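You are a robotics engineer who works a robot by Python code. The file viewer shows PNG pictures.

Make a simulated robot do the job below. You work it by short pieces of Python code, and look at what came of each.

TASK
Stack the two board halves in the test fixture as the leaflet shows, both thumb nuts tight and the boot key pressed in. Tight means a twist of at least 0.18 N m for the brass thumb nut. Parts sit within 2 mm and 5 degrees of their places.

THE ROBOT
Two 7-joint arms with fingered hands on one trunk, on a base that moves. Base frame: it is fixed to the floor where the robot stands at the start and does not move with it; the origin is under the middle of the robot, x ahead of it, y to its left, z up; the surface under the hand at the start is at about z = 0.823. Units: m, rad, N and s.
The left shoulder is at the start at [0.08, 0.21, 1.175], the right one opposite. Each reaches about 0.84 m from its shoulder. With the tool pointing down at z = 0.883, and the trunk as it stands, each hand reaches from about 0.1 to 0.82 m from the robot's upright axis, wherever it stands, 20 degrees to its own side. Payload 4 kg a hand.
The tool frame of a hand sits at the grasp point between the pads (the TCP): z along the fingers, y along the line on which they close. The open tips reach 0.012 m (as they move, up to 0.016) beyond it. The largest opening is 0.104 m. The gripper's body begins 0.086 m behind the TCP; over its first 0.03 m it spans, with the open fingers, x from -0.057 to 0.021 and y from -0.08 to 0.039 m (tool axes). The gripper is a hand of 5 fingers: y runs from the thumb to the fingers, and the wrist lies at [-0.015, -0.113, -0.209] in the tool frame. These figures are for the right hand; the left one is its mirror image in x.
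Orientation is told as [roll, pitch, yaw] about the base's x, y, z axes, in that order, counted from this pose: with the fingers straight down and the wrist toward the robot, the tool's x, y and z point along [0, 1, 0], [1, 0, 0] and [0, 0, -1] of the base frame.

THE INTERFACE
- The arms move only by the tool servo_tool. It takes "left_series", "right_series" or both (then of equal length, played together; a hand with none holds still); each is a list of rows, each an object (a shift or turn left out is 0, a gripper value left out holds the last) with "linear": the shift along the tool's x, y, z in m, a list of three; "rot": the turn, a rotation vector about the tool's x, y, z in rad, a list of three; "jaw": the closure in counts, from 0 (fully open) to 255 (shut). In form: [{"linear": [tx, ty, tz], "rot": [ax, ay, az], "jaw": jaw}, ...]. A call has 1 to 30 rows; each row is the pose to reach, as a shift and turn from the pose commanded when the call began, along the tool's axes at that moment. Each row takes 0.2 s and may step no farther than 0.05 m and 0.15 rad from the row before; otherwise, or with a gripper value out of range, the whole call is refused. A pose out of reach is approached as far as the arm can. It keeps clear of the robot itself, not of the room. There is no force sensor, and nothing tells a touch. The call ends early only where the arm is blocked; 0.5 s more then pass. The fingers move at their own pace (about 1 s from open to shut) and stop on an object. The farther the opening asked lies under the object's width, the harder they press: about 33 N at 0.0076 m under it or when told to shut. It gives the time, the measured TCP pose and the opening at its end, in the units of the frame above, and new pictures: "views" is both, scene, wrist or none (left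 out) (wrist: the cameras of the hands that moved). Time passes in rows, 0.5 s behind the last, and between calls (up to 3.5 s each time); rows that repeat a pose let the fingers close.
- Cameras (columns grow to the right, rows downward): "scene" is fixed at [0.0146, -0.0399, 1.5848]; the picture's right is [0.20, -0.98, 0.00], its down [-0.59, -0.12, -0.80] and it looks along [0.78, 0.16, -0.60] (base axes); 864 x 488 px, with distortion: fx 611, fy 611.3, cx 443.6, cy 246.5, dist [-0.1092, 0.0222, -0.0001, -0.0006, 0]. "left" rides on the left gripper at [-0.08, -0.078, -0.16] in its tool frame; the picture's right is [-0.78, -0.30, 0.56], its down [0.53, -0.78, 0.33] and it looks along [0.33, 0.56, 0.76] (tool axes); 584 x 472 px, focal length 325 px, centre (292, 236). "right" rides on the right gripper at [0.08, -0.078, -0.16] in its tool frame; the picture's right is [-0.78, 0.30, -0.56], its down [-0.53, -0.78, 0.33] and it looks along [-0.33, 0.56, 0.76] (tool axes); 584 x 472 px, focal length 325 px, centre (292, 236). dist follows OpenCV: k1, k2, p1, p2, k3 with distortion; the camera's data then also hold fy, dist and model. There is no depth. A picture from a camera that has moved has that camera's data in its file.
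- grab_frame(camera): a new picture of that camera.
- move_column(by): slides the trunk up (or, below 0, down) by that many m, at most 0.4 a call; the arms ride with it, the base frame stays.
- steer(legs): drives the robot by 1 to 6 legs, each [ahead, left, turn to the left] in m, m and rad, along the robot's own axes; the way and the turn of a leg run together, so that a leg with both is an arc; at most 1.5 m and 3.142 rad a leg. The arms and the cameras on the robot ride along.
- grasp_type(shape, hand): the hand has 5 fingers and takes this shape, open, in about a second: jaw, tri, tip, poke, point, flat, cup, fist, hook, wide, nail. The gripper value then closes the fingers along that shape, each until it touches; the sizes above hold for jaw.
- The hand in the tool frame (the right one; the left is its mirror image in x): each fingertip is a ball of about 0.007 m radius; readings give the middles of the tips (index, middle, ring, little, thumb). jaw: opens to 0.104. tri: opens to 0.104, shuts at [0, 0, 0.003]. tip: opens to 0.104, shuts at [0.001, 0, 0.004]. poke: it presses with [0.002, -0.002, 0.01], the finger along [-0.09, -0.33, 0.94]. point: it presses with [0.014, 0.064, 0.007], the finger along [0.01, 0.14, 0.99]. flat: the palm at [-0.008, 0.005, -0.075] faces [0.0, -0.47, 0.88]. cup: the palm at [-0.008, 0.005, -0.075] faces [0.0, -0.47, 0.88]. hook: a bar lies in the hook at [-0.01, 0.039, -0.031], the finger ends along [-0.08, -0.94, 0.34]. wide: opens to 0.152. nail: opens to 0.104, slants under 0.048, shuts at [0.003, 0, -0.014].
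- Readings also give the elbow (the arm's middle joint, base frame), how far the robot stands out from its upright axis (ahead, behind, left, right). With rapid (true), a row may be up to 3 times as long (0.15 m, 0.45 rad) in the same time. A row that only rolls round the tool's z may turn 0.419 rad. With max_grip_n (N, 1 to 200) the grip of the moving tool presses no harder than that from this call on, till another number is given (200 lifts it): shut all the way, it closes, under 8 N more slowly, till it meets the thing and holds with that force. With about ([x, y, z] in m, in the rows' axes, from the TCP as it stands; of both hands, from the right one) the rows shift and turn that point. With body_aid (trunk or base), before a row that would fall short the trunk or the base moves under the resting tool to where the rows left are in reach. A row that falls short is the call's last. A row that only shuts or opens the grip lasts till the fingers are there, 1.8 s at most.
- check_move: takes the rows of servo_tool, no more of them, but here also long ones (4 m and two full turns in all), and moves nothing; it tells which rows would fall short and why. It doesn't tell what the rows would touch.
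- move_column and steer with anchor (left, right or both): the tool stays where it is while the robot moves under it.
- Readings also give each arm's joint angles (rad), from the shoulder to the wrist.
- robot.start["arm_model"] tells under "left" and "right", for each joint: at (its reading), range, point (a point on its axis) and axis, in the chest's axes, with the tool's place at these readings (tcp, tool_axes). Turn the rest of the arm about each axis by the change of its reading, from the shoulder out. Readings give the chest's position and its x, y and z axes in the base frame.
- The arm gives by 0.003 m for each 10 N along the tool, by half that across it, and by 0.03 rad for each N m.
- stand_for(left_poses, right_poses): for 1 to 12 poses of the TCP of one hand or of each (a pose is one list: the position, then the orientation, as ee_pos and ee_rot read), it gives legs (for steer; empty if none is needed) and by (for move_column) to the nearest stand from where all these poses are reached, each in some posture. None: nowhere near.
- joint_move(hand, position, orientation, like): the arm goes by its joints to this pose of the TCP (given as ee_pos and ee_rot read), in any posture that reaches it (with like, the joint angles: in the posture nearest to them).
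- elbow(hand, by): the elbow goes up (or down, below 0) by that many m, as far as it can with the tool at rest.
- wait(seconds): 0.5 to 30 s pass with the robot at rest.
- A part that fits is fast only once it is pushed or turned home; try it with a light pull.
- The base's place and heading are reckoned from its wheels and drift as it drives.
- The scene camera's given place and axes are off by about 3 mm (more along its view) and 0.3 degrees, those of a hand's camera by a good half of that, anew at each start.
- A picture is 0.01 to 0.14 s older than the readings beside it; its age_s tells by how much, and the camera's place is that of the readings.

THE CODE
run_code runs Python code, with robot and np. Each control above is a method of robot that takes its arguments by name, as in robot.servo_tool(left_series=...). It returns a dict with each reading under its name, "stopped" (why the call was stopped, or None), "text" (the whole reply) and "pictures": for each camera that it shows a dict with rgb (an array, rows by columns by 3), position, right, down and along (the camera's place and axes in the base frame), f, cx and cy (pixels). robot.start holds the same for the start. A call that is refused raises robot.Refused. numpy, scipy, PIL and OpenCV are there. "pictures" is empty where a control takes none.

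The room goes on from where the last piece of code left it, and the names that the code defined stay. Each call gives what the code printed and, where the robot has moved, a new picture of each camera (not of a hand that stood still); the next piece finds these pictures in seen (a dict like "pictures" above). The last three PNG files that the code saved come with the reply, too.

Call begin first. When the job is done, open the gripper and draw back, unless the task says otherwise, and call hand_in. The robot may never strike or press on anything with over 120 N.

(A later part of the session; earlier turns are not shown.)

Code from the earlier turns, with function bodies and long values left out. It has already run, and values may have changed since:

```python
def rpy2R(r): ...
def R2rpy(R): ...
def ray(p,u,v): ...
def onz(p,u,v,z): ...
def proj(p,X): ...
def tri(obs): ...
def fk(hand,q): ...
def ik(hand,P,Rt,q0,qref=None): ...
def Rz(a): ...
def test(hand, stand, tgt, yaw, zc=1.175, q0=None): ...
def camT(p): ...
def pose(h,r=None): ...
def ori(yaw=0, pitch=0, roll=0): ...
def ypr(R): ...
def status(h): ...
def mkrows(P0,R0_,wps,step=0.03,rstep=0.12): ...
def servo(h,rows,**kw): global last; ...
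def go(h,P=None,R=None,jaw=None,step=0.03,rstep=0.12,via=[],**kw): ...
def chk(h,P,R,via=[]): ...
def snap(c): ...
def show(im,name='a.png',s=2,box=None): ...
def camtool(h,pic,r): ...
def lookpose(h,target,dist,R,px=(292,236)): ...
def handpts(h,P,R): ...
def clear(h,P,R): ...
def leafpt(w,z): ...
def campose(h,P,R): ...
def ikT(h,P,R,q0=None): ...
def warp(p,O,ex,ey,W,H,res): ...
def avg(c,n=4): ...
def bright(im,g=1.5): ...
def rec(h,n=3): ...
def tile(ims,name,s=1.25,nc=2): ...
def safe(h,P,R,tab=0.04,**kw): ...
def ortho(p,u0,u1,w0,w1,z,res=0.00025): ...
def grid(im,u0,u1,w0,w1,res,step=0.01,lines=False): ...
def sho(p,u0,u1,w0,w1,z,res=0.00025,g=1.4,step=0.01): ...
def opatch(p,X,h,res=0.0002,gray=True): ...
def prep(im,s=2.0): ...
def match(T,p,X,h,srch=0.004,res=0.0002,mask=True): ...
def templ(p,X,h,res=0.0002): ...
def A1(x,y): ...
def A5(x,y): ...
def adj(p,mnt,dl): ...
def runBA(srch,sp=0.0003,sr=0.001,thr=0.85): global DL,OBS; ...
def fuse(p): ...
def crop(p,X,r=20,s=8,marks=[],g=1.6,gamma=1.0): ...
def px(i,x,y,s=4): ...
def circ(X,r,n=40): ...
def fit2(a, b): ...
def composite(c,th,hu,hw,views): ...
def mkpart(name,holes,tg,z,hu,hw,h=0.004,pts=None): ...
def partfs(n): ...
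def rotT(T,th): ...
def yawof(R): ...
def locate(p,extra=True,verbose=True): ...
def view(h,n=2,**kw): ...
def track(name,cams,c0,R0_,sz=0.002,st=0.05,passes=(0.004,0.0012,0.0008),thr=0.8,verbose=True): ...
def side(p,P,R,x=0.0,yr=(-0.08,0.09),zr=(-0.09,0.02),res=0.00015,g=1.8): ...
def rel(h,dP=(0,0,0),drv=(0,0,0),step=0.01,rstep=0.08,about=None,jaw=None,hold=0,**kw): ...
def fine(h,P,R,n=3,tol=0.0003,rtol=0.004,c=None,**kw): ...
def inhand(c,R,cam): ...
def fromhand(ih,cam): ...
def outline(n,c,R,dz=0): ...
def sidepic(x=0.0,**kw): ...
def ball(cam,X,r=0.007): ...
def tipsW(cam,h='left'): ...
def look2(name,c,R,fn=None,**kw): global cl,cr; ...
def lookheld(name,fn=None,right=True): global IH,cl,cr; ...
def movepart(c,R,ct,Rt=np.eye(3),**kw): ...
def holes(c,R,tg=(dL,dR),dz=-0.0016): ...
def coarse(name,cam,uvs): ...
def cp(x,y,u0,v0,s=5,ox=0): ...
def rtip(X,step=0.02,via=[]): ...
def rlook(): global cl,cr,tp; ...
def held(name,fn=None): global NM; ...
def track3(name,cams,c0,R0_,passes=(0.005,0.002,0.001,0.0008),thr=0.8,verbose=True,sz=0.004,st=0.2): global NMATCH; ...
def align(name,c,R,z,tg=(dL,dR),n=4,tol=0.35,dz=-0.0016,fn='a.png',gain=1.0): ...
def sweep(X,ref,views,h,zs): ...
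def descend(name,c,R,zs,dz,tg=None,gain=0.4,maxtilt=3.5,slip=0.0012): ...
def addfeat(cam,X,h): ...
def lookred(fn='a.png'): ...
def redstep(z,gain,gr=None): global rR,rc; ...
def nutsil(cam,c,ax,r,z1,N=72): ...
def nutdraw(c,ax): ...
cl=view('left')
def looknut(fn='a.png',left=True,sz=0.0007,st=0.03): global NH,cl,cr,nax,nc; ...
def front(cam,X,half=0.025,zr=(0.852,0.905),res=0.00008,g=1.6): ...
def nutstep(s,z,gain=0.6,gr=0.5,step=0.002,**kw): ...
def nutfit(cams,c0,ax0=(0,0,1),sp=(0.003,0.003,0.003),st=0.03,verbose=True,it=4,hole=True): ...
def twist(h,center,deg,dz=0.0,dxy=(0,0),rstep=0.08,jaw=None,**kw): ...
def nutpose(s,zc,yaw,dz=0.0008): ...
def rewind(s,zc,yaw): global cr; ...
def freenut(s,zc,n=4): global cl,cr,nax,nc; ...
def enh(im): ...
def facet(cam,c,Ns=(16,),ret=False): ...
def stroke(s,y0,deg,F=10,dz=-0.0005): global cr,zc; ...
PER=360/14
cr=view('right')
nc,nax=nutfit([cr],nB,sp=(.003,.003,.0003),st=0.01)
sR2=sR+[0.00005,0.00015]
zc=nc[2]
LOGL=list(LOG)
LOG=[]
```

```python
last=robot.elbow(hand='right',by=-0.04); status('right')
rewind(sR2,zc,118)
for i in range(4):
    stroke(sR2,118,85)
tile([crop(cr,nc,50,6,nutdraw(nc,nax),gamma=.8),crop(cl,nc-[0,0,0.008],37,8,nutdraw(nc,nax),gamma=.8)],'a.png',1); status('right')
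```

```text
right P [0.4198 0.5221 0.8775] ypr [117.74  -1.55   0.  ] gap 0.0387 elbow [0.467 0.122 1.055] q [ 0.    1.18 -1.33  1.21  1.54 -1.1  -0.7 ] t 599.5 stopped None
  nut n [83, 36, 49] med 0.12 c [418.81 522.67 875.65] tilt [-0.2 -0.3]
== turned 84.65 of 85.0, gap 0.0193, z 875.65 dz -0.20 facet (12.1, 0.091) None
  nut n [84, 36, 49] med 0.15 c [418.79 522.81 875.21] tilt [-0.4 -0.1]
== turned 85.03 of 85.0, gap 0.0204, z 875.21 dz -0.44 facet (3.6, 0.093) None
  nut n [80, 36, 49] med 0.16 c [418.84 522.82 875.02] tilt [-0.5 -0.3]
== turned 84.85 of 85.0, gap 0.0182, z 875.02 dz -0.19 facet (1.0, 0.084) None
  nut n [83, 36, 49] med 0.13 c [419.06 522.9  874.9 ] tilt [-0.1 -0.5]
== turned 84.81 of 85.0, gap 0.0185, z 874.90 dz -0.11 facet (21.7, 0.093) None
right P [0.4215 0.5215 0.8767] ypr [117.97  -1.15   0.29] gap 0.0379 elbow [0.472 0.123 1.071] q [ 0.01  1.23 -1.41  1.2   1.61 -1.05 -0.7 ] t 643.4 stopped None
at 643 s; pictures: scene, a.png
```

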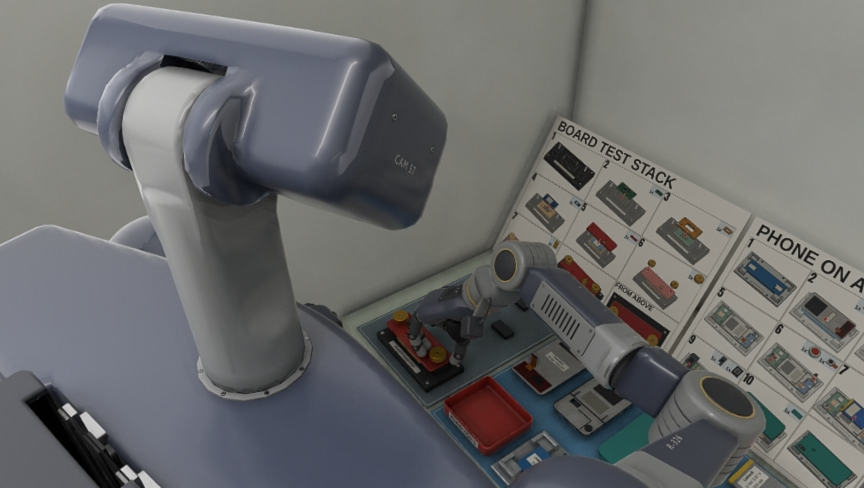

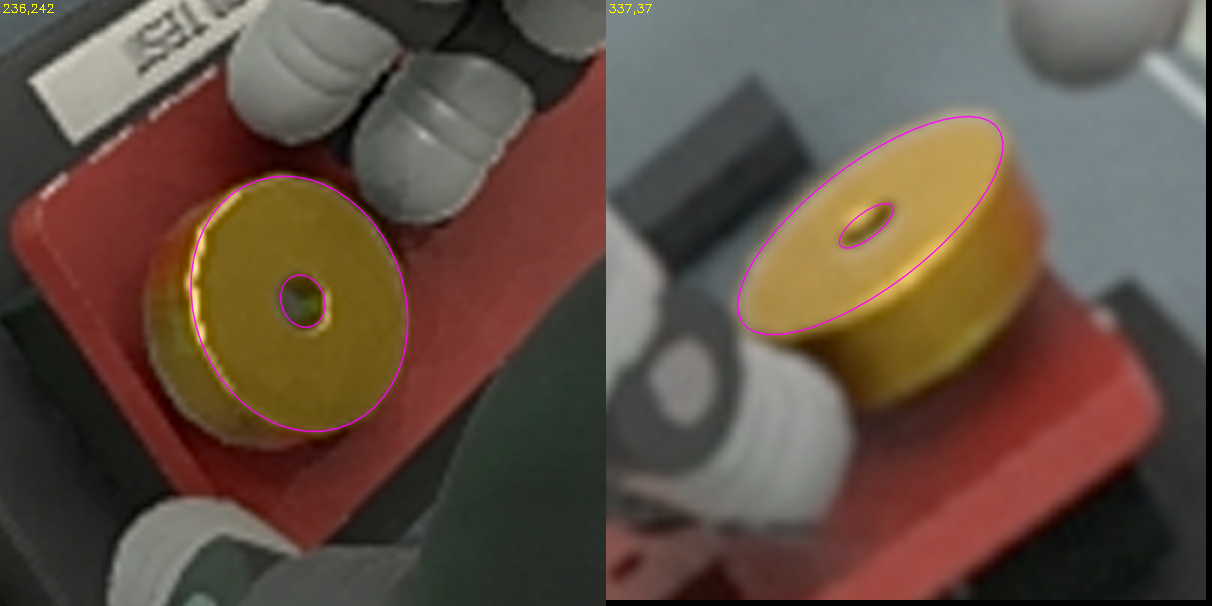

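```python
for i in range(6):
    stroke(sR2,118,85)
    if i==2:
        last=robot.elbow(hand='right',by=-0.025); rewind(sR2,zc,118)
tile([crop(cr,nc,50,6,nutdraw(nc,nax),gamma=.8),crop(cl,nc-[0,0,0.008],37,8,nutdraw(nc,nax),gamma=.8)],'a.png',1); status('right')
```

```text
nut n [83, 36, 49] med 0.12 c [418.77 522.83 874.79] tilt [-0.1 -0.2]
== turned 84.99 of 85.0, gap 0.0202, z 874.79 dz -0.11 facet (18.0, 0.105) None
  nut n [82, 36, 49] med 0.13 c [418.83 522.76 874.61] tilt [-0.  -0.2]
== turned 84.70 of 85.0, gap 0.0165, z 874.61 dz -0.19 facet (11.5, 0.111) None
  nut n [83, 36, 49] med 0.13 c [418.72 522.83 874.47] tilt [ 0.  -0.1]
== turned 84.83 of 85.0, gap 0.0169, z 874.47 dz -0.13 facet (3.6, 0.087) None
  nut n [83, 36, 49] med 0.14 c [418.82 522.81 874.28] tilt [-0.2 -0.3]
== turned 84.84 of 85.0, gap 0.0194, z 874.28 dz -0.19 facet (24.3, 0.098) None
  nut n [82, 36, 49] med 0.18 c [418.94 522.81 874.04] tilt [-0.2 -0.4]
== turned 85.09 of 85.0, gap 0.0192, z 874.04 dz -0.24 facet (22.5, 0.084) None
  nut n [81, 27, 49] med 0.12 c [418.79 522.74 874.  ] tilt [-0.3  0. ]
== turned 84.82 of 85.0, gap 0.0204, z 874.00 dz -0.04 facet (18.3, 0.112) None
right P [0.4199 0.5215 0.8745] ypr [118.2   -1.55   0.11] gap 0.0393 elbow [0.474 0.119 1.082] q [ 0.01  1.25 -1.45  1.2   1.65 -1.02 -0.72] t 710.2 stopped None
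at 710 s; pictures: scene, a.png
```

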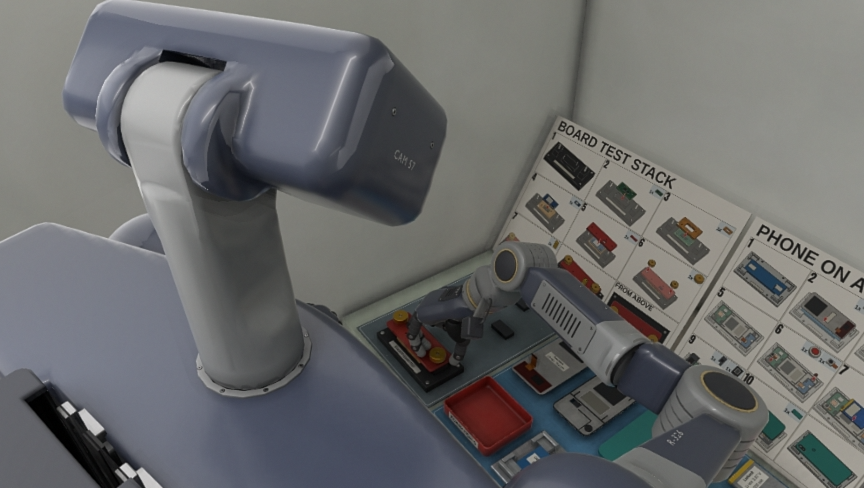

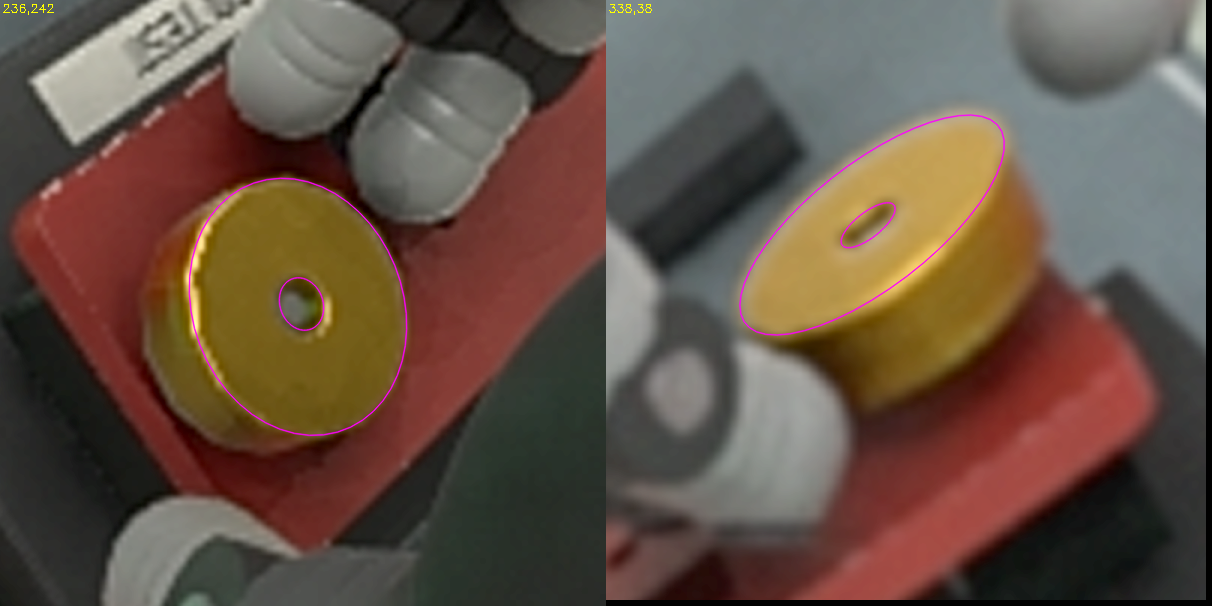

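```python
last=robot.elbow(hand='right',by=-0.025); rewind(sR2,zc,118)
for i in range(4):
    stroke(sR2,118,60)
tile([crop(cr,nc,50,6,nutdraw(nc,nax),gamma=.8),crop(cl,nc-[0,0,0.008],37,8,nutdraw(nc,nax),gamma=.8)],'a.png',1); status('right')
```

```text
nut n [80, 27, 49] med 0.14 c [418.8  522.76 873.86] tilt [-0.3  0.1]
== turned 59.91 of 60.0, gap 0.0199, z 873.86 dz -0.14 facet (14.8, 0.103) None
  nut n [82, 30, 49] med 0.13 c [418.8  522.7  873.69] tilt [ 0.  -0.3]
== turned 59.91 of 60.0, gap 0.0190, z 873.69 dz -0.16 facet (9.4, 0.113) None
  nut n [82, 26, 49] med 0.14 c [418.85 522.8  873.51] tilt [-0.1 -0.2]
== turned 59.87 of 60.0, gap 0.0203, z 873.51 dz -0.18 facet (4.2, 0.105) None
  nut n [84, 24, 49] med 0.14 c [418.86 522.77 873.39] tilt [-0.2  0. ]
== turned 60.37 of 60.0, gap 0.0189, z 873.39 dz -0.12 facet (21.9, 0.103) None
right P [0.4195 0.5205 0.8744] ypr [118.15  -1.78   0.52] gap 0.0365 elbow [0.474 0.123 1.073] q [ 0.01  1.24 -1.44  1.2   1.65 -1.02 -0.72] t 749.0 stopped None
at 749 s; pictures: scene, right, a.png
```

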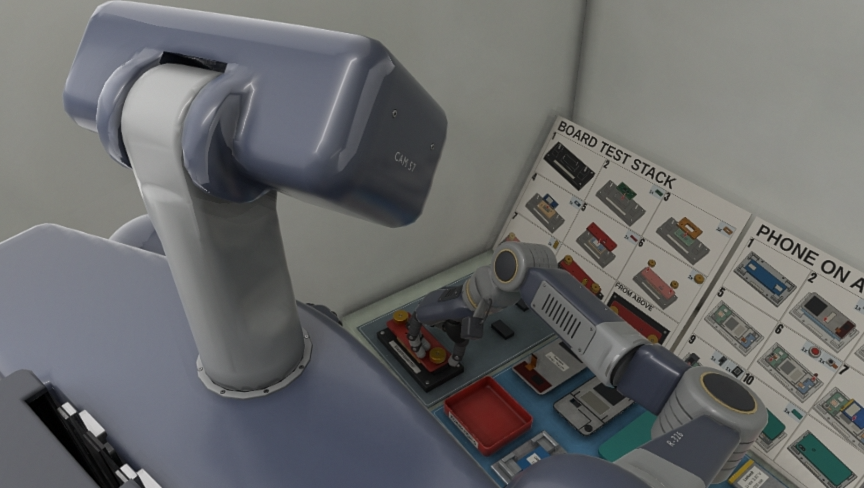

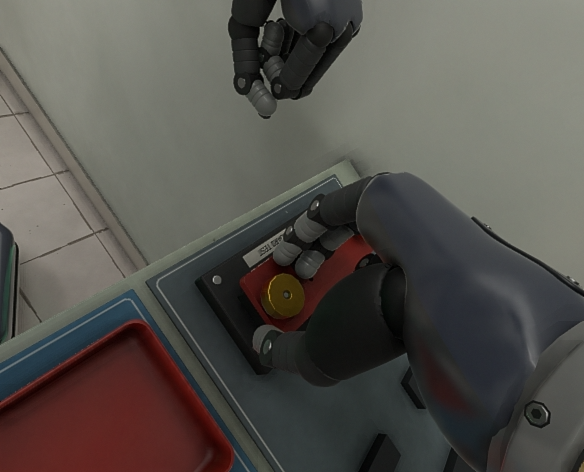

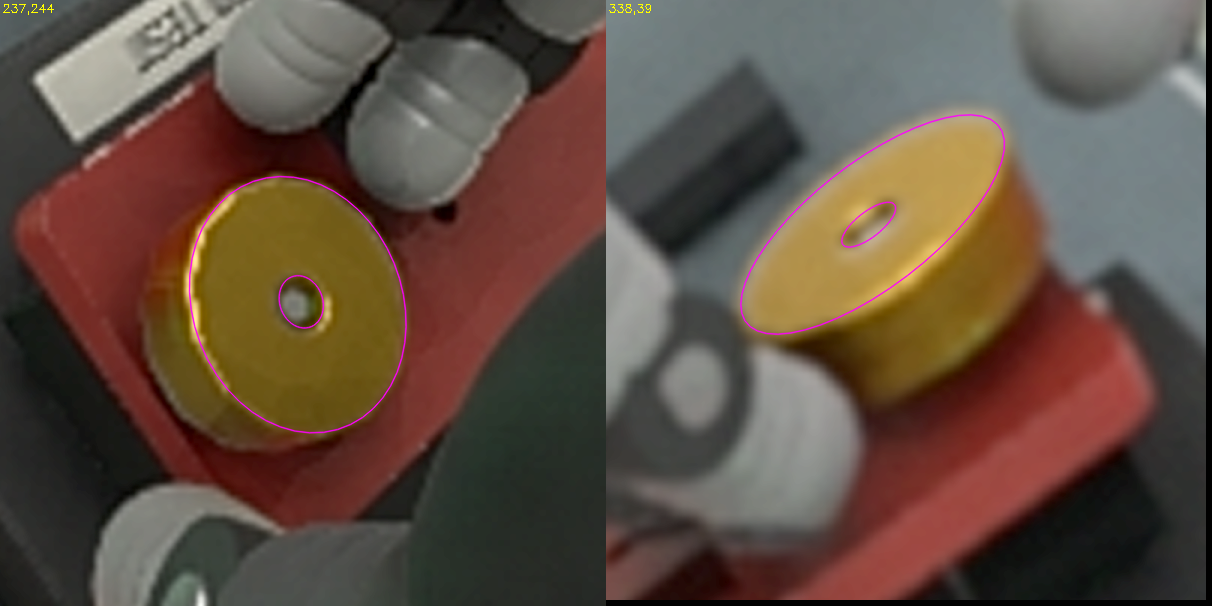

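```python
for i in range(4):
    stroke(sR2,118,40)
    print('   nut turned (mod 25.7): %.1f'%((LOG[-2][2][0]-LOG[-1][2][0])%PER))
tile([crop(cr,nc,50,6,nutdraw(nc,nax),gamma=.8),crop(cl,nc-[0,0,0.008],37,8,nutdraw(nc,nax),gamma=.8)],'a.png',1); status('right')
```

```text
nut n [83, 23, 49] med 0.14 c [418.74 522.71 873.41] tilt [-0.   0.2]
== turned 39.84 of 40.0, gap 0.0180, z 873.41 dz 0.01 facet (11.4, 0.103) None
   nut turned (mod 25.7): 10.5
  nut n [81, 23, 49] med 0.15 c [418.87 522.81 873.32] tilt [-0.1 -0.3]
== turned 40.28 of 40.0, gap 0.0185, z 873.32 dz -0.09 facet (24.0, 0.095) None
   nut turned (mod 25.7): 13.1
  nut n [82, 24, 49] med 0.15 c [418.87 522.74 873.31] tilt [ 0.1 -0.2]
== turned 40.14 of 40.0, gap 0.0206, z 873.31 dz -0.01 facet (19.5, 0.091) None
   nut turned (mod 25.7): 4.5
  nut n [81, 19, 49] med 0.13 c [418.91 522.83 873.26] tilt [-0.1 -0. ]
== turned 39.76 of 40.0, gap 0.0169, z 873.26 dz -0.05 facet (24.0, 0.081) None
   nut turned (mod 25.7): 21.2
right P [0.419  0.5215 0.8757] ypr [117.97  -1.78   0.17] gap 0.0378 elbow [0.48  0.122 1.095] q [ 0.02  1.3  -1.53  1.2   1.73 -0.96 -0.72] t 778.3 stopped None
at 778 s; pictures: scene, a.png
```

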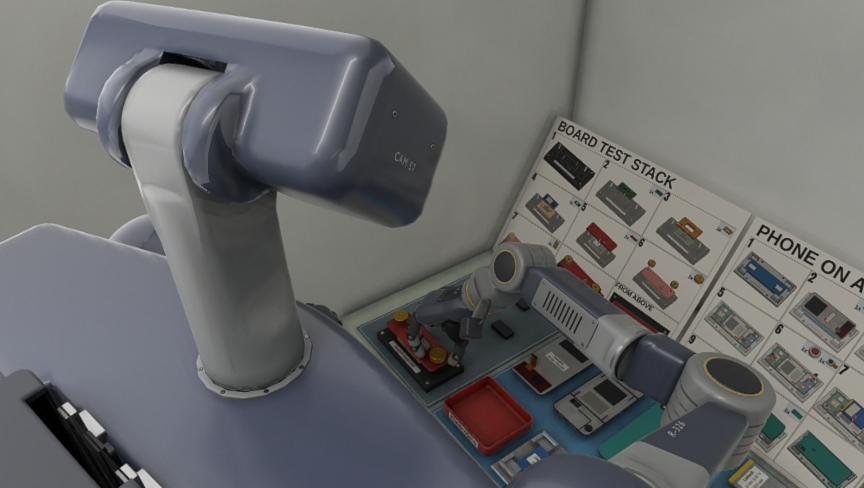

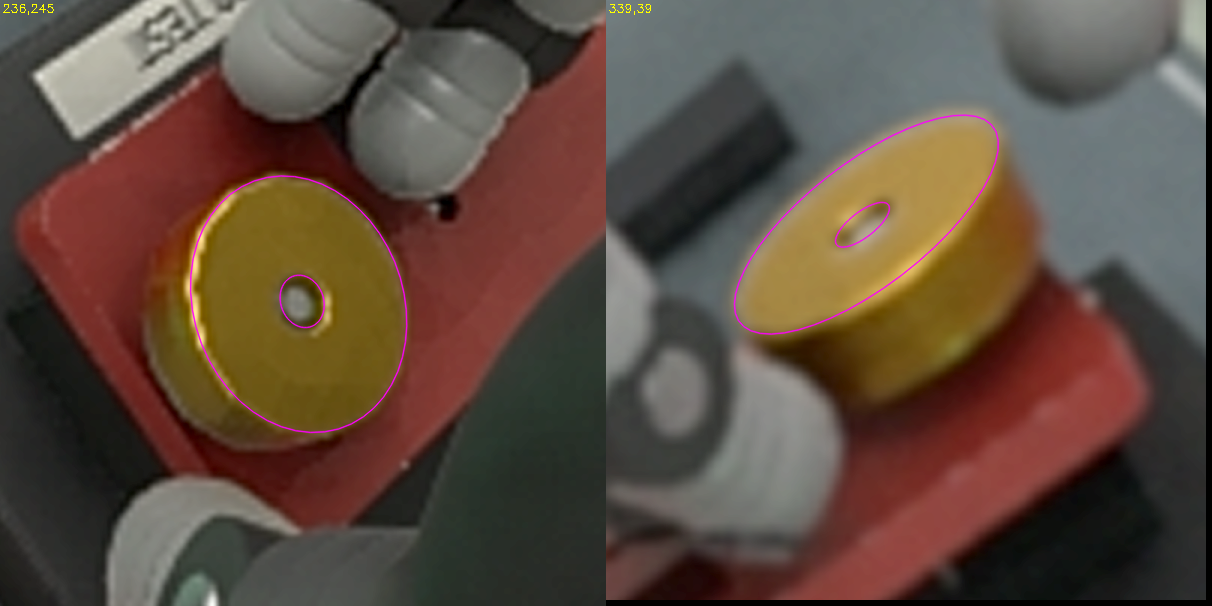

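```python
last=robot.elbow(hand='right',by=-0.04); rewind(sR2,zc,118)
for i in range(2):
    stroke(sR2,118,20,dz=0)
    print('   nut turned (mod 25.7): %.1f'%((LOG[-2][2][0]-LOG[-1][2][0])%PER))
tile([crop(cr,nc,50,6,nutdraw(nc,nax),gamma=.8),crop(cl,nc-[0,0,0.008],37,8,nutdraw(nc,nax),gamma=.8)],'a.png',1); status('right')
```

```text
nut n [82, 22, 49] med 0.15 c [418.75 522.83 873.31] tilt [ 0.1 -0.1]
== turned 19.81 of 20.0, gap 0.0178, z 873.31 dz 0.04 facet (24.1, 0.075) None
   nut turned (mod 25.7): 25.6
  nut n [82, 22, 49] med 0.14 c [418.79 522.9  873.17] tilt [-0.3 -0.1]
== turned 20.05 of 20.0, gap 0.0196, z 873.17 dz -0.14 facet (23.2, 0.084) None
   nut turned (mod 25.7): 0.9
right P [0.4207 0.5209 0.874 ] ypr [117.8   -1.6    0.23] gap 0.038 elbow [0.465 0.124 1.056] q [ 0.    1.18 -1.35  1.2   1.55 -1.09 -0.71] t 792.6 stopped None
at 793 s; pictures: scene, a.png
```

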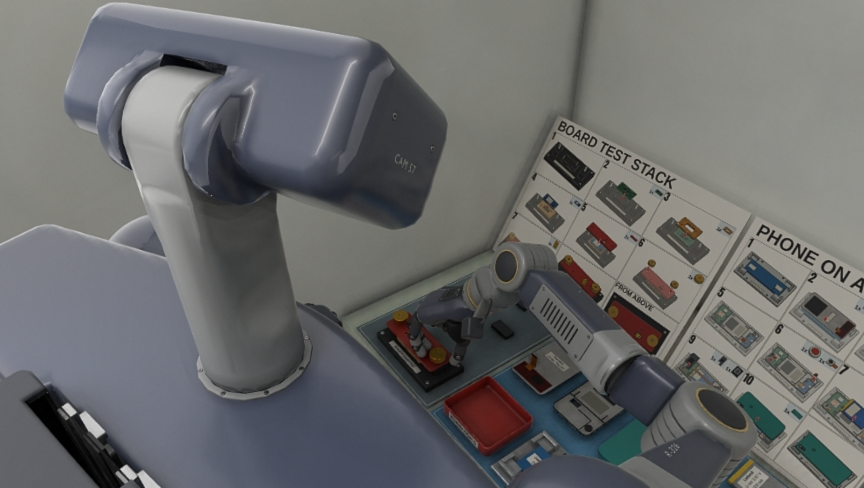

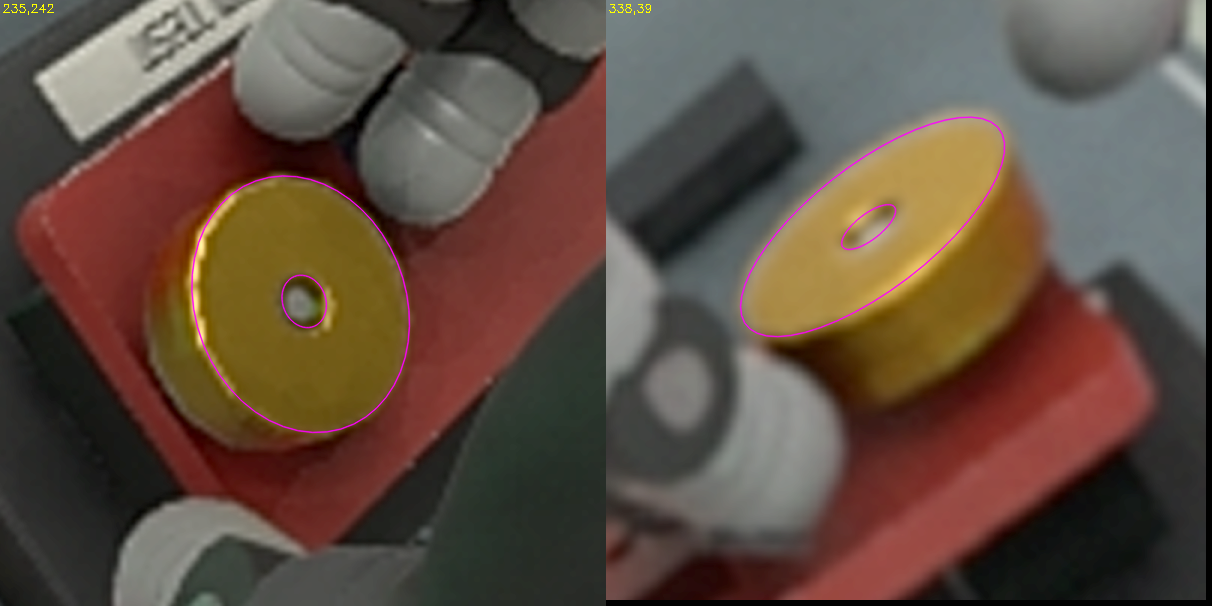

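```python
def yaws():
    c=view('right',n=6,verbose=False);return c,np.array([ypr(c['Rv'])[0],ypr(pose('right')[1])[0]])
def tighten(s,y0,deg,F,jaw=245):
    global cr,zc
    cr,a0=yaws()
    servo('right',[{'jaw':jaw}]*4,max_grip_n=F);g0=last['right_finger_gap']
    cr,a1=yaws()
    twist('right',np.r_[s,0]-np.r_[cr['Pv'][:2],0],-deg,dz=0,rstep=0.05)
    cr,a2=yaws();g=last['right_finger_gap'];st=last['stopped'];im=crop(cr,nc,60,5,gamma=.8);iml=crop(view('left',verbose=False),nc-[0,0,0.008],37,8,gamma=.8)
    servo('right',[{'jaw':163}]*3)
    cr,a3=yaws()
    rewind(s,zc,y0);freenut(s,zc,6);dzc=nc[2]-zc;zc=nc[2];f=facet(cr,nc)
    d=(LOG[-1][2][0]-f[0]+3)%PER-3
    print('== F %d cmd %.0f: grip'%(F,deg),np.round(a1-a0,2),'twist',np.round(a2-a1,2),'spring-back',np.round(a3-a2,2),'gap %.4f %.4f z %.2f facet %s nut turned %.1f'%(g0,g,zc*1000,f,d),st)
    LOG.append((deg,zc,f));return im,iml
ims=tighten(sR2,118,20,20)
tile(list(ims),'a.png',1); status('right')
```

```text
nut n [83, 18, 49] med 0.16 c [418.81 522.86 873.15] tilt [ 0.1 -0.1]
== F 20 cmd 20: grip [0.07 0.11] twist [-19.92 -19.94] spring-back [-0.04  0.  ] gap 0.0177 0.0161 z 873.15 facet (17.9, 0.083) nut turned 5.3 None
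right P [0.4185 0.5221 0.8734] ypr [118.09  -1.49   0.06] gap 0.0383 elbow [0.469 0.123 1.059] q [ 0.    1.19 -1.36  1.2   1.56 -1.08 -0.71] t 799.7 stopped None
at 800 s; pictures: scene, a.png
```

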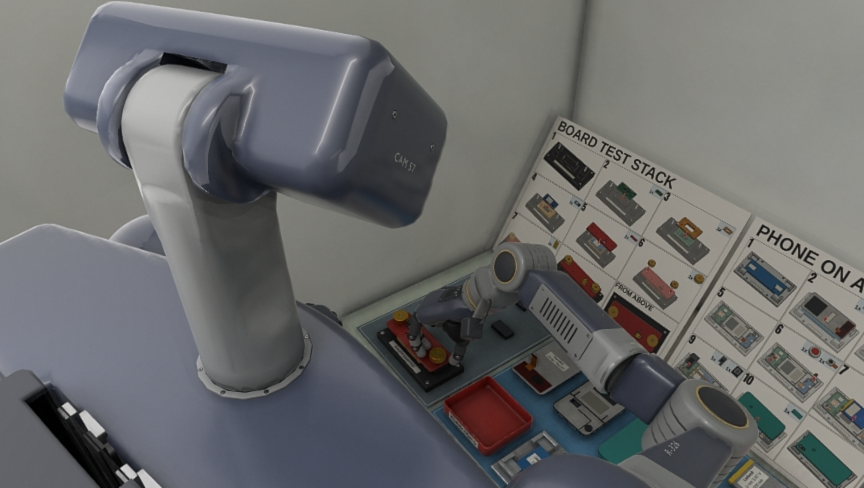

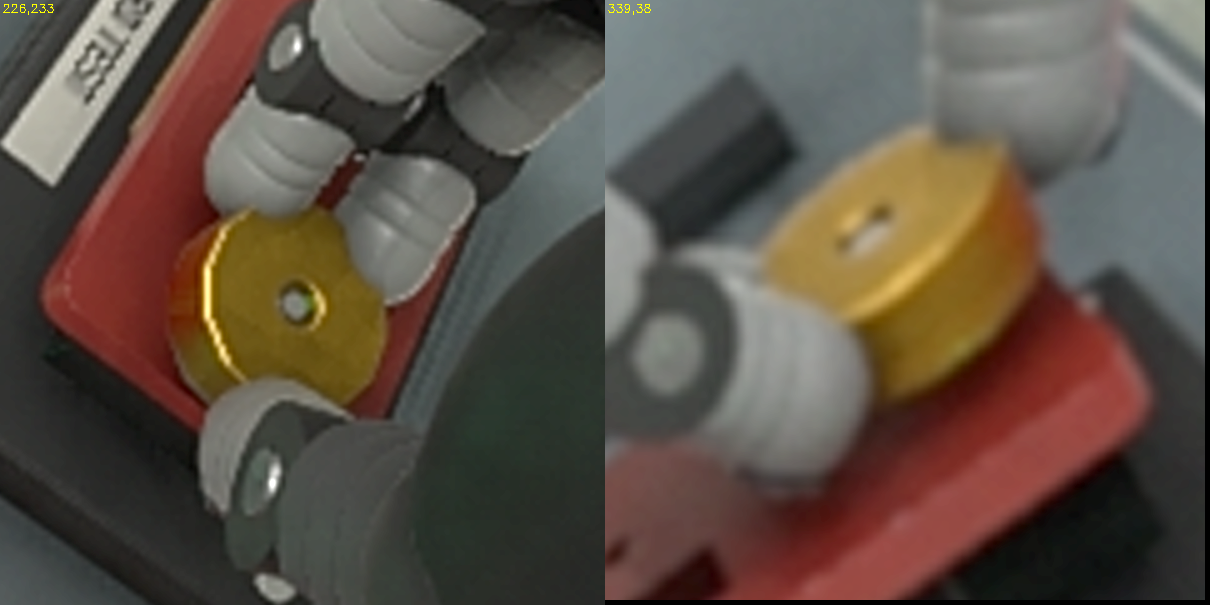

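```python
print([k for k in last.keys()])
def tipsT(h='right'):
    P,R=pose(h);k=[k for k in last if h in k and 'tip' in k][0]
    return np.array(last[k])
print(tipsT())
```

```text
['stopped', 'text', 't', 'left_ee_pos', 'left_ee_rot', 'left_finger_gap', 'left_shape', 'left_fingertips', 'left_joint angles', 'left_elbow', 'right_ee_pos', 'right_ee_rot', 'right_finger_gap', 'right_shape', 'right_fingertips', 'right_joint angles', 'right_elbow', "right joints allow a turn about the tool's z of", 'trunk travel left (down, up)', 'robot x, y, heading', 'stands out', 'chest position', 'chest axes', 'pictures']
[[ 0.0098  0.026   0.0038]
 [-0.0091  0.0261  0.0036]
 [-0.0249 -0.007  -0.0551]
 [-0.0366 -0.0082 -0.0613]
 [-0.0013 -0.0257  0.0031]]
at 800 s; pictures: none, as the robot has not moved
```

```python
def tips3(): return np.round(np.array(last['right_fingertips'])[[0,1,4]]*1000,1).tolist()
def tighten2(s,y0,degs,F,jaw=255):
    global cr,zc
    cr,a0=yaws()
    servo('right',[{'jaw':jaw}]*4,max_grip_n=F)
    cr,a1=yaws();print('  grip',np.round(a1-a0,2),last['right_finger_gap'],tips3(),np.round(cr['Pv']*1000,1));ims=[crop(cr,nc,60,4,gamma=.8)];tot=0
    for deg in degs:
        twist('right',np.r_[s,0]-np.r_[cr['Pv'][:2],0],-deg,dz=0,rstep=0.06);tot+=deg
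        cr,a2=yaws();print('  lag',np.round(a2-a1+tot,2),last['right_finger_gap'],tips3(),np.round(cr['Pv']*1000,1),last['stopped']);ims.append(crop(cr,nc,60,4,gamma=.8))
    servo('right',[{'jaw':163}]*3)
    cr,a3=yaws()
    rewind(s,zc,y0);freenut(s,zc,6);dzc=nc[2]-zc;zc=nc[2];f=facet(cr,nc)
    d=(LOG[-1][2][0]-f[0]+3)%PER-3
    print('== F %d cmd %.0f:'%(F,tot),'spring-back',np.round(a3-a2,2),'z %.2f facet %s nut turned %.1f'%(zc*1000,f,d))
    LOG.append((tot,zc,f));return ims
ims=tighten2(sR2,118,[12,12,12],20)
tile(ims,'a.png',1,2); status('right')
```

```text
grip [-0.09 -0.11] 0.0176 [[9.5, 13.7, 4.1], [-9.1, 15.1, 3.6], [0.6, -16.7, 2.0]] [419.1 522.6 873. ]
  lag [0.5  0.43] 0.0155 [[10.2, 14.7, 3.7], [-9.1, 15.1, 3.6], [-2.8, -16.4, 1.4]] [418.5 521.6 873.2] None
  lag [0.42 0.34] 0.0155 [[8.8, 13.9, 4.0], [-9.1, 15.1, 3.6], [-1.1, -16.5, 1.4]] [418.4 522.1 873.3] None
  lag [0.61 0.53] 0.0154 [[8.8, 13.9, 4.0], [-9.1, 15.1, 3.6], [-0.8, -17.5, 3.0]] [418.4 522.4 873.6] None
  nut n [81, 19, 49] med 0.13 c [418.81 522.8  873.24] tilt [-0.  -0.1]
== F 20 cmd 36: spring-back [-0.32 -0.29] z 873.24 facet (17.1, 0.113) nut turned 0.8
right P [0.4181 0.5215 0.874 ] ypr [118.15  -1.32   0.11] gap 0.0384 elbow [0.467 0.123 1.061] q [ 0.    1.2  -1.37  1.2   1.57 -1.07 -0.71] t 809.7 stopped None
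at 810 s; pictures: scene, a.png
```

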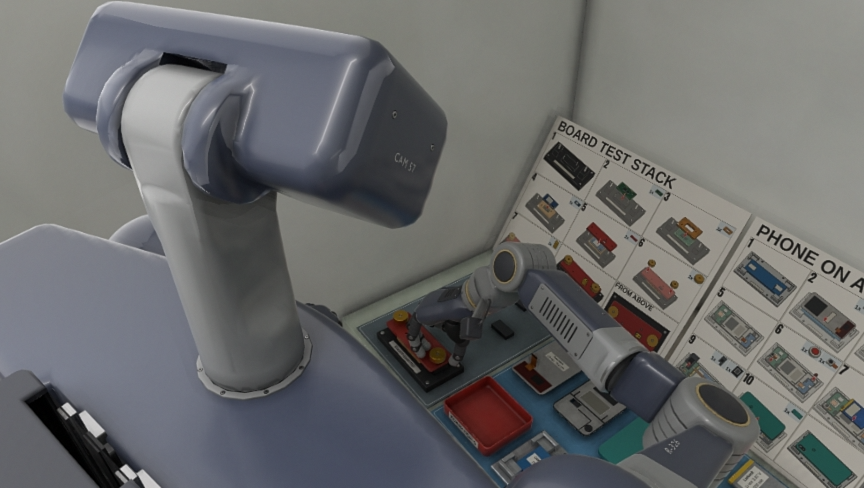

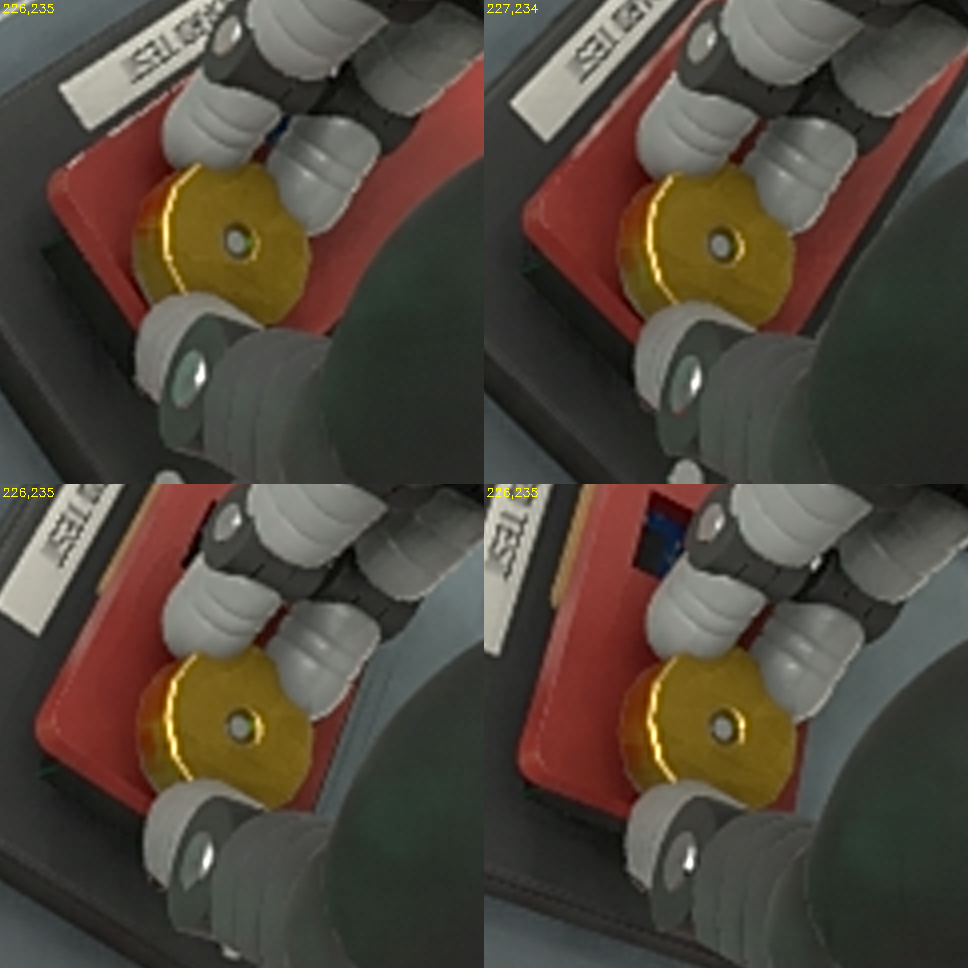

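```python
ims=tighten2(sR2,118,[10,10],30)
tile(ims,'a.png',1,3); status('right')
```

```text
grip [-0.07 -0.11] 0.0137 [[8.0, 14.9, 3.2], [-6.2, 13.5, 4.3], [-0.8, -17.1, 1.9]] [420.1 523.3 872.8]
  lag [0.24 0.15] 0.0137 [[7.6, 13.6, 3.7], [-6.3, 14.1, 3.9], [-3.4, -17.5, 2.1]] [419.  522.7 872.7] None
  lag [ 0.   -0.11] 0.0132 [[7.2, 16.9, 5.2], [-12.4, 7.6, 1.1], [-0.3, -15.1, 2.6]] [421.7 520.9 873. ] None
  nut n [83, 15, 49] med 0.12 c [418.78 522.78 873.18] tilt [-0.2 -0.1]
== F 30 cmd 20: spring-back [-0.2  -0.11] z 873.18 facet (23.6, 0.098) nut turned 19.2
right P [0.4201 0.5201 0.8747] ypr [118.09  -1.43  -0.23] gap 0.0373 elbow [0.468 0.12  1.064] q [ 0.01  1.2  -1.39  1.2   1.58 -1.06 -0.71] t 818.0 stopped None
at 818 s; pictures: scene, a.png
```

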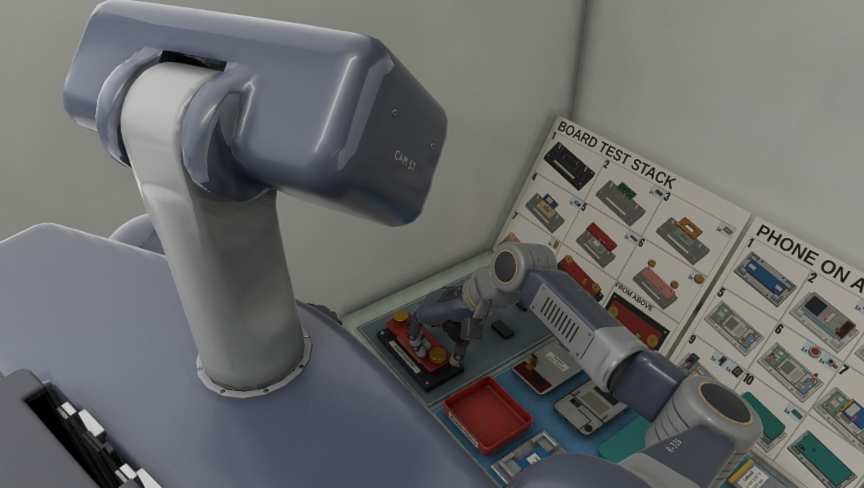

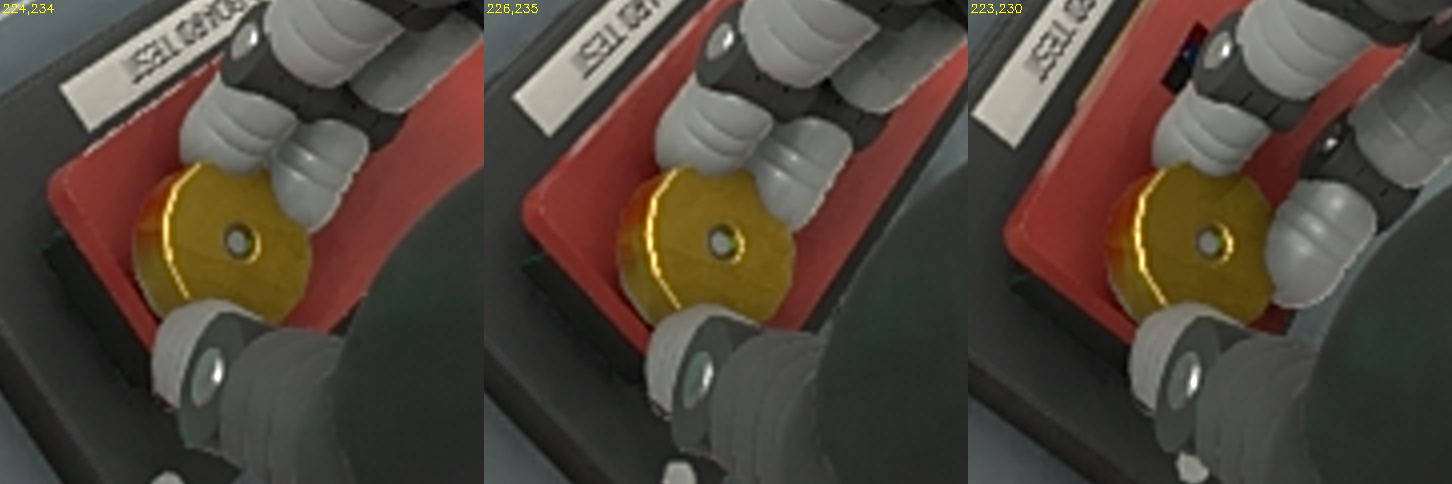

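```python
for F in (20,20):
    ims=tighten2(sR2,118,[20],F)
tile(ims+[crop(cr,nc,60,4,gamma=.8)],'a.png',1,3); status('right')
pp=opatch(cr,nc+[0,0,0.0006],0.016,0.00005)[0]
from PIL import Image
Image.fromarray(np.clip(np.asarray(pp).astype(float)*1.6,0,255).astype(np.uint8)).save('b.png')
```

```text
grip [-0.02  0.  ] 0.0168 [[9.7, 15.1, 3.7], [-9.4, 15.8, 4.1], [0.1, -15.1, 1.9]] [419.2 520.9 873.5]
  lag [0.36 0.4 ] 0.0155 [[8.9, 13.0, 3.8], [-9.2, 17.0, 3.8], [-4.2, -14.9, 2.0]] [416.6 520.8 873.7] None
  nut n [83, 21, 49] med 0.15 c [418.8  522.84 873.06] tilt [-0.2 -0. ]
== F 20 cmd 20: spring-back [-0.39 -0.34] z 873.06 facet (23.3, 0.09) nut turned 0.3
  grip [-0.    0.06] 0.0148 [[9.6, 15.8, 3.8], [-8.6, 15.8, 4.1], [0.2, -14.8, 2.4]] [419.9 521.7 873.2]
  lag [0.31 0.29] 0.0145 [[9.5, 14.7, 3.3], [-8.1, 16.0, 4.7], [-4.1, -14.8, 2.1]] [418.5 521.  873.4] None
  nut n [82, 17, 49] med 0.14 c [418.88 522.82 873.22] tilt [ 0.1 -0.3]
== F 20 cmd 20: spring-back [-0.27 -0.23] z 873.22 facet (22.4, 0.097) nut turned 0.9
right P [0.4195 0.5213 0.8745] ypr [117.86  -1.43   0.  ] gap 0.0375 elbow [0.475 0.121 1.072] q [ 0.01  1.22 -1.42  1.21  1.61 -1.03 -0.7 ] t 833.9 stopped None
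at 834 s; pictures: scene, a.png, b.png
```

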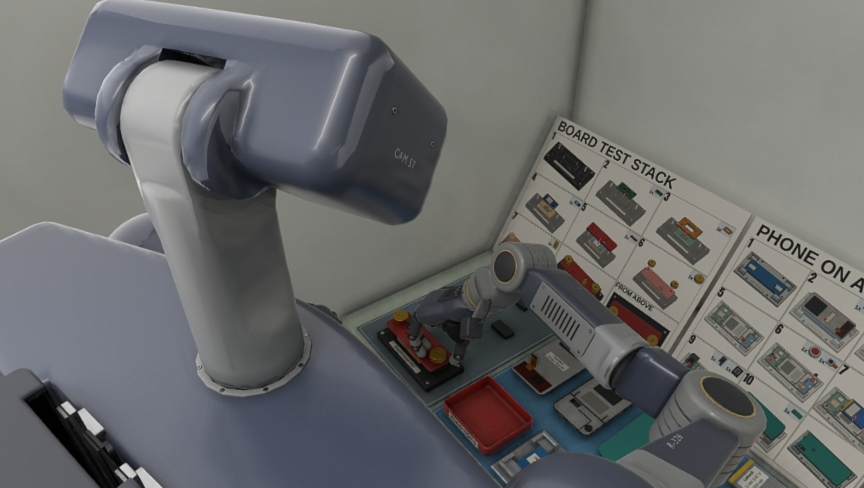

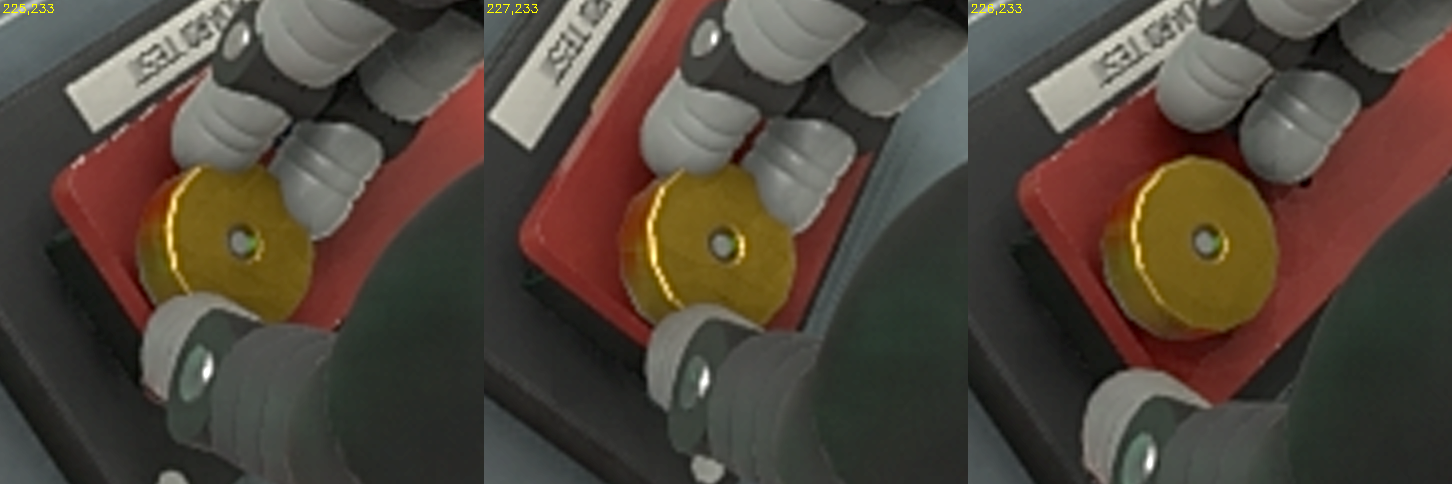

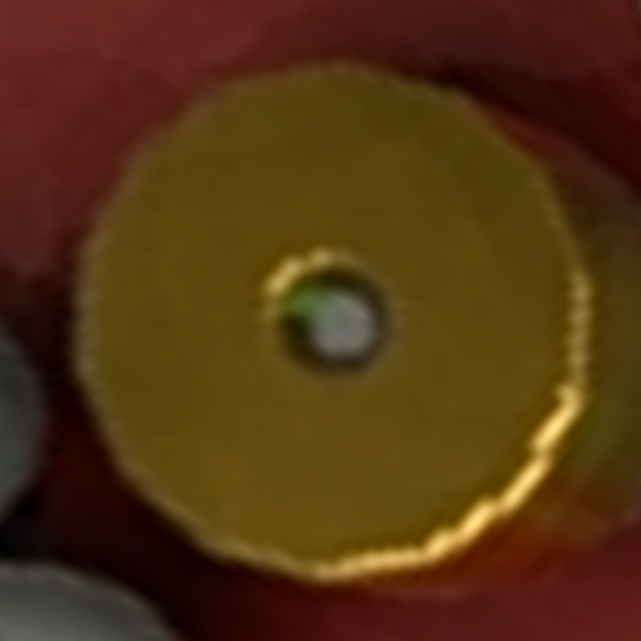

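```python
allims=[]
for F in (26,30):
    allims+=tighten2(sR2,118,[20],F)
tile(allims,'a.png',1,2); status('right')
```

```text
grip [-0.12 -0.17] 0.0153 [[8.5, 15.5, 4.2], [-8.4, 16.2, 3.5], [0.3, -15.0, 2.5]] [419.4 521.1 873.9]
  lag [0.4 0.4] 0.0128 [[11.6, 11.6, 5.0], [-6.6, 17.0, 4.2], [-4.4, -14.3, 2.0]] [417.6 520.9 874.3] None
  nut n [83, 22, 49] med 0.15 c [418.63 522.78 873.28] tilt [ 0.3 -0.2]
== F 26 cmd 20: spring-back [-0.18 -0.11] z 873.28 facet (22.9, 0.082) nut turned -0.5
  grip [-0.25 -0.23] 0.015 [[10.0, 15.3, 4.2], [-7.9, 13.6, 3.0], [2.0, -14.5, 2.0]] [421.1 522.  872.9]
  lag [0.48 0.46] 0.0137 [[10.6, 12.2, 2.9], [-5.4, 17.3, 4.6], [-3.9, -14.9, 1.8]] [419.  521.  872.9] None
  nut n [83, 22, 49] med 0.14 c [418.77 522.74 873.12] tilt [-0.  -0.3]
== F 30 cmd 20: spring-back [-0.09 -0.06] z 873.12 facet (21.9, 0.093) nut turned 1.0
right P [0.4204 0.5209 0.8741] ypr [117.86  -1.43  -0.23] gap 0.0393 elbow [0.473 0.12  1.079] q [ 0.01  1.25 -1.45  1.21  1.63 -1.02 -0.7 ] t 848.8 stopped None
at 849 s; pictures: scene, a.png
```

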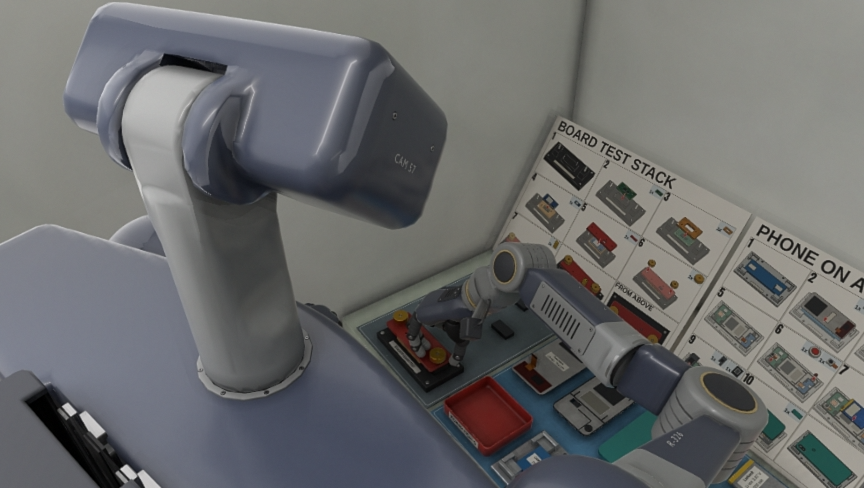

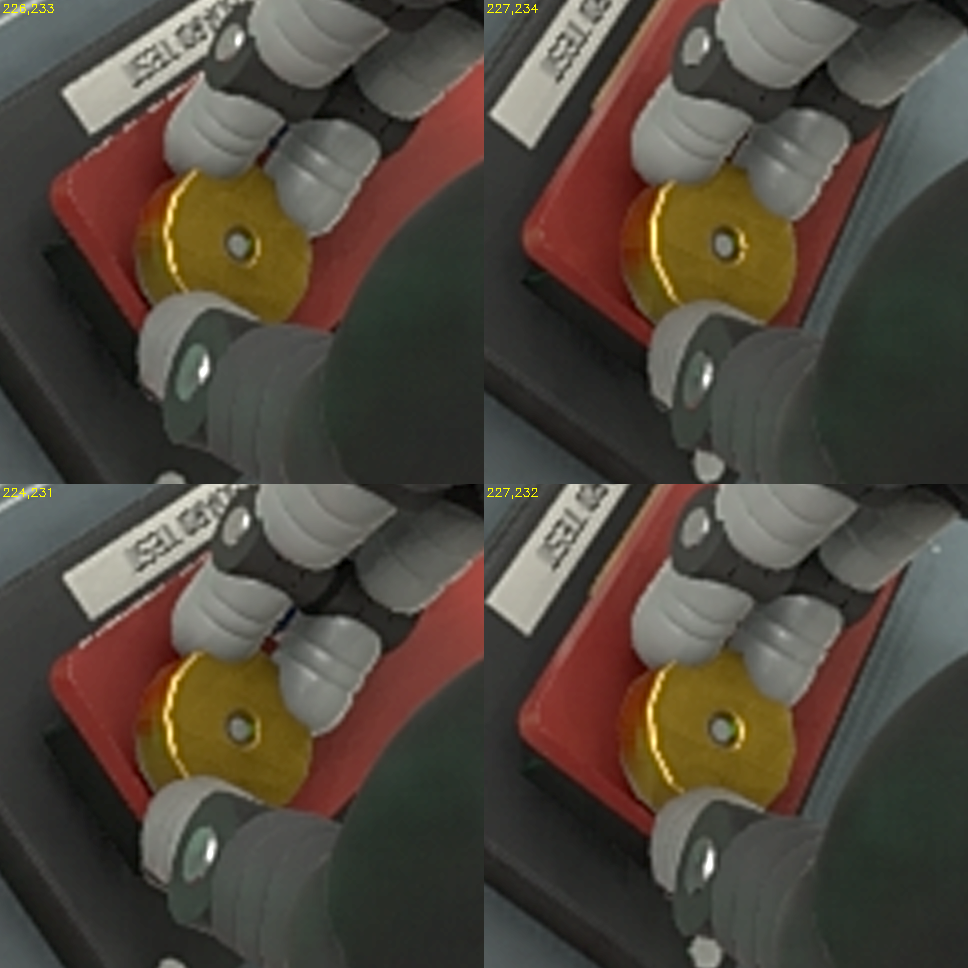

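```python
last=robot.elbow(hand='right',by=-0.025); rewind(sR2,zc,118)
allims=tighten2(sR2,118,[22,8,8],30)
tile(allims,'a.png',1,2); status('right')
```

```text
grip [-0.03  0.  ] 0.0145 [[9.2, 15.4, 4.2], [-10.0, 13.7, 3.8], [0.7, -14.9, 2.0]] [420.  521.3 873.2]
  lag [0.19 0.17] 0.0128 [[10.3, 14.6, 4.3], [-6.4, 15.3, 4.3], [-4.8, -15.3, 2.2]] [418.9 521.7 873.6] None
  lag [-0.41 -0.42] 0.0141 [[1.0, 16.9, 4.0], [-10.0, 6.4, 1.0], [0.7, -13.6, 1.8]] [426.8 519.8 872.9] None
  lag [-0.75 -0.73] 0.0124 [[3.4, 18.8, 4.0], [-10.6, 2.8, -0.4], [-2.6, -9.4, 1.0]] [426.8 518.6 873.4] None
  nut n [85, 22, 49] med 0.13 c [418.78 522.77 873.12] tilt [0.1 0.2]
== F 30 cmd 38: spring-back [0.64 0.63] z 873.12 facet (23.0, 0.11) nut turned -1.1
right P [0.4205 0.5203 0.8743] ypr [117.97  -1.43   0.06] gap 0.0374 elbow [0.464 0.12  1.056] q [ 0.    1.18 -1.35  1.2   1.54 -1.09 -0.71] t 860.8 stopped None
at 861 s; pictures: scene, a.png
```

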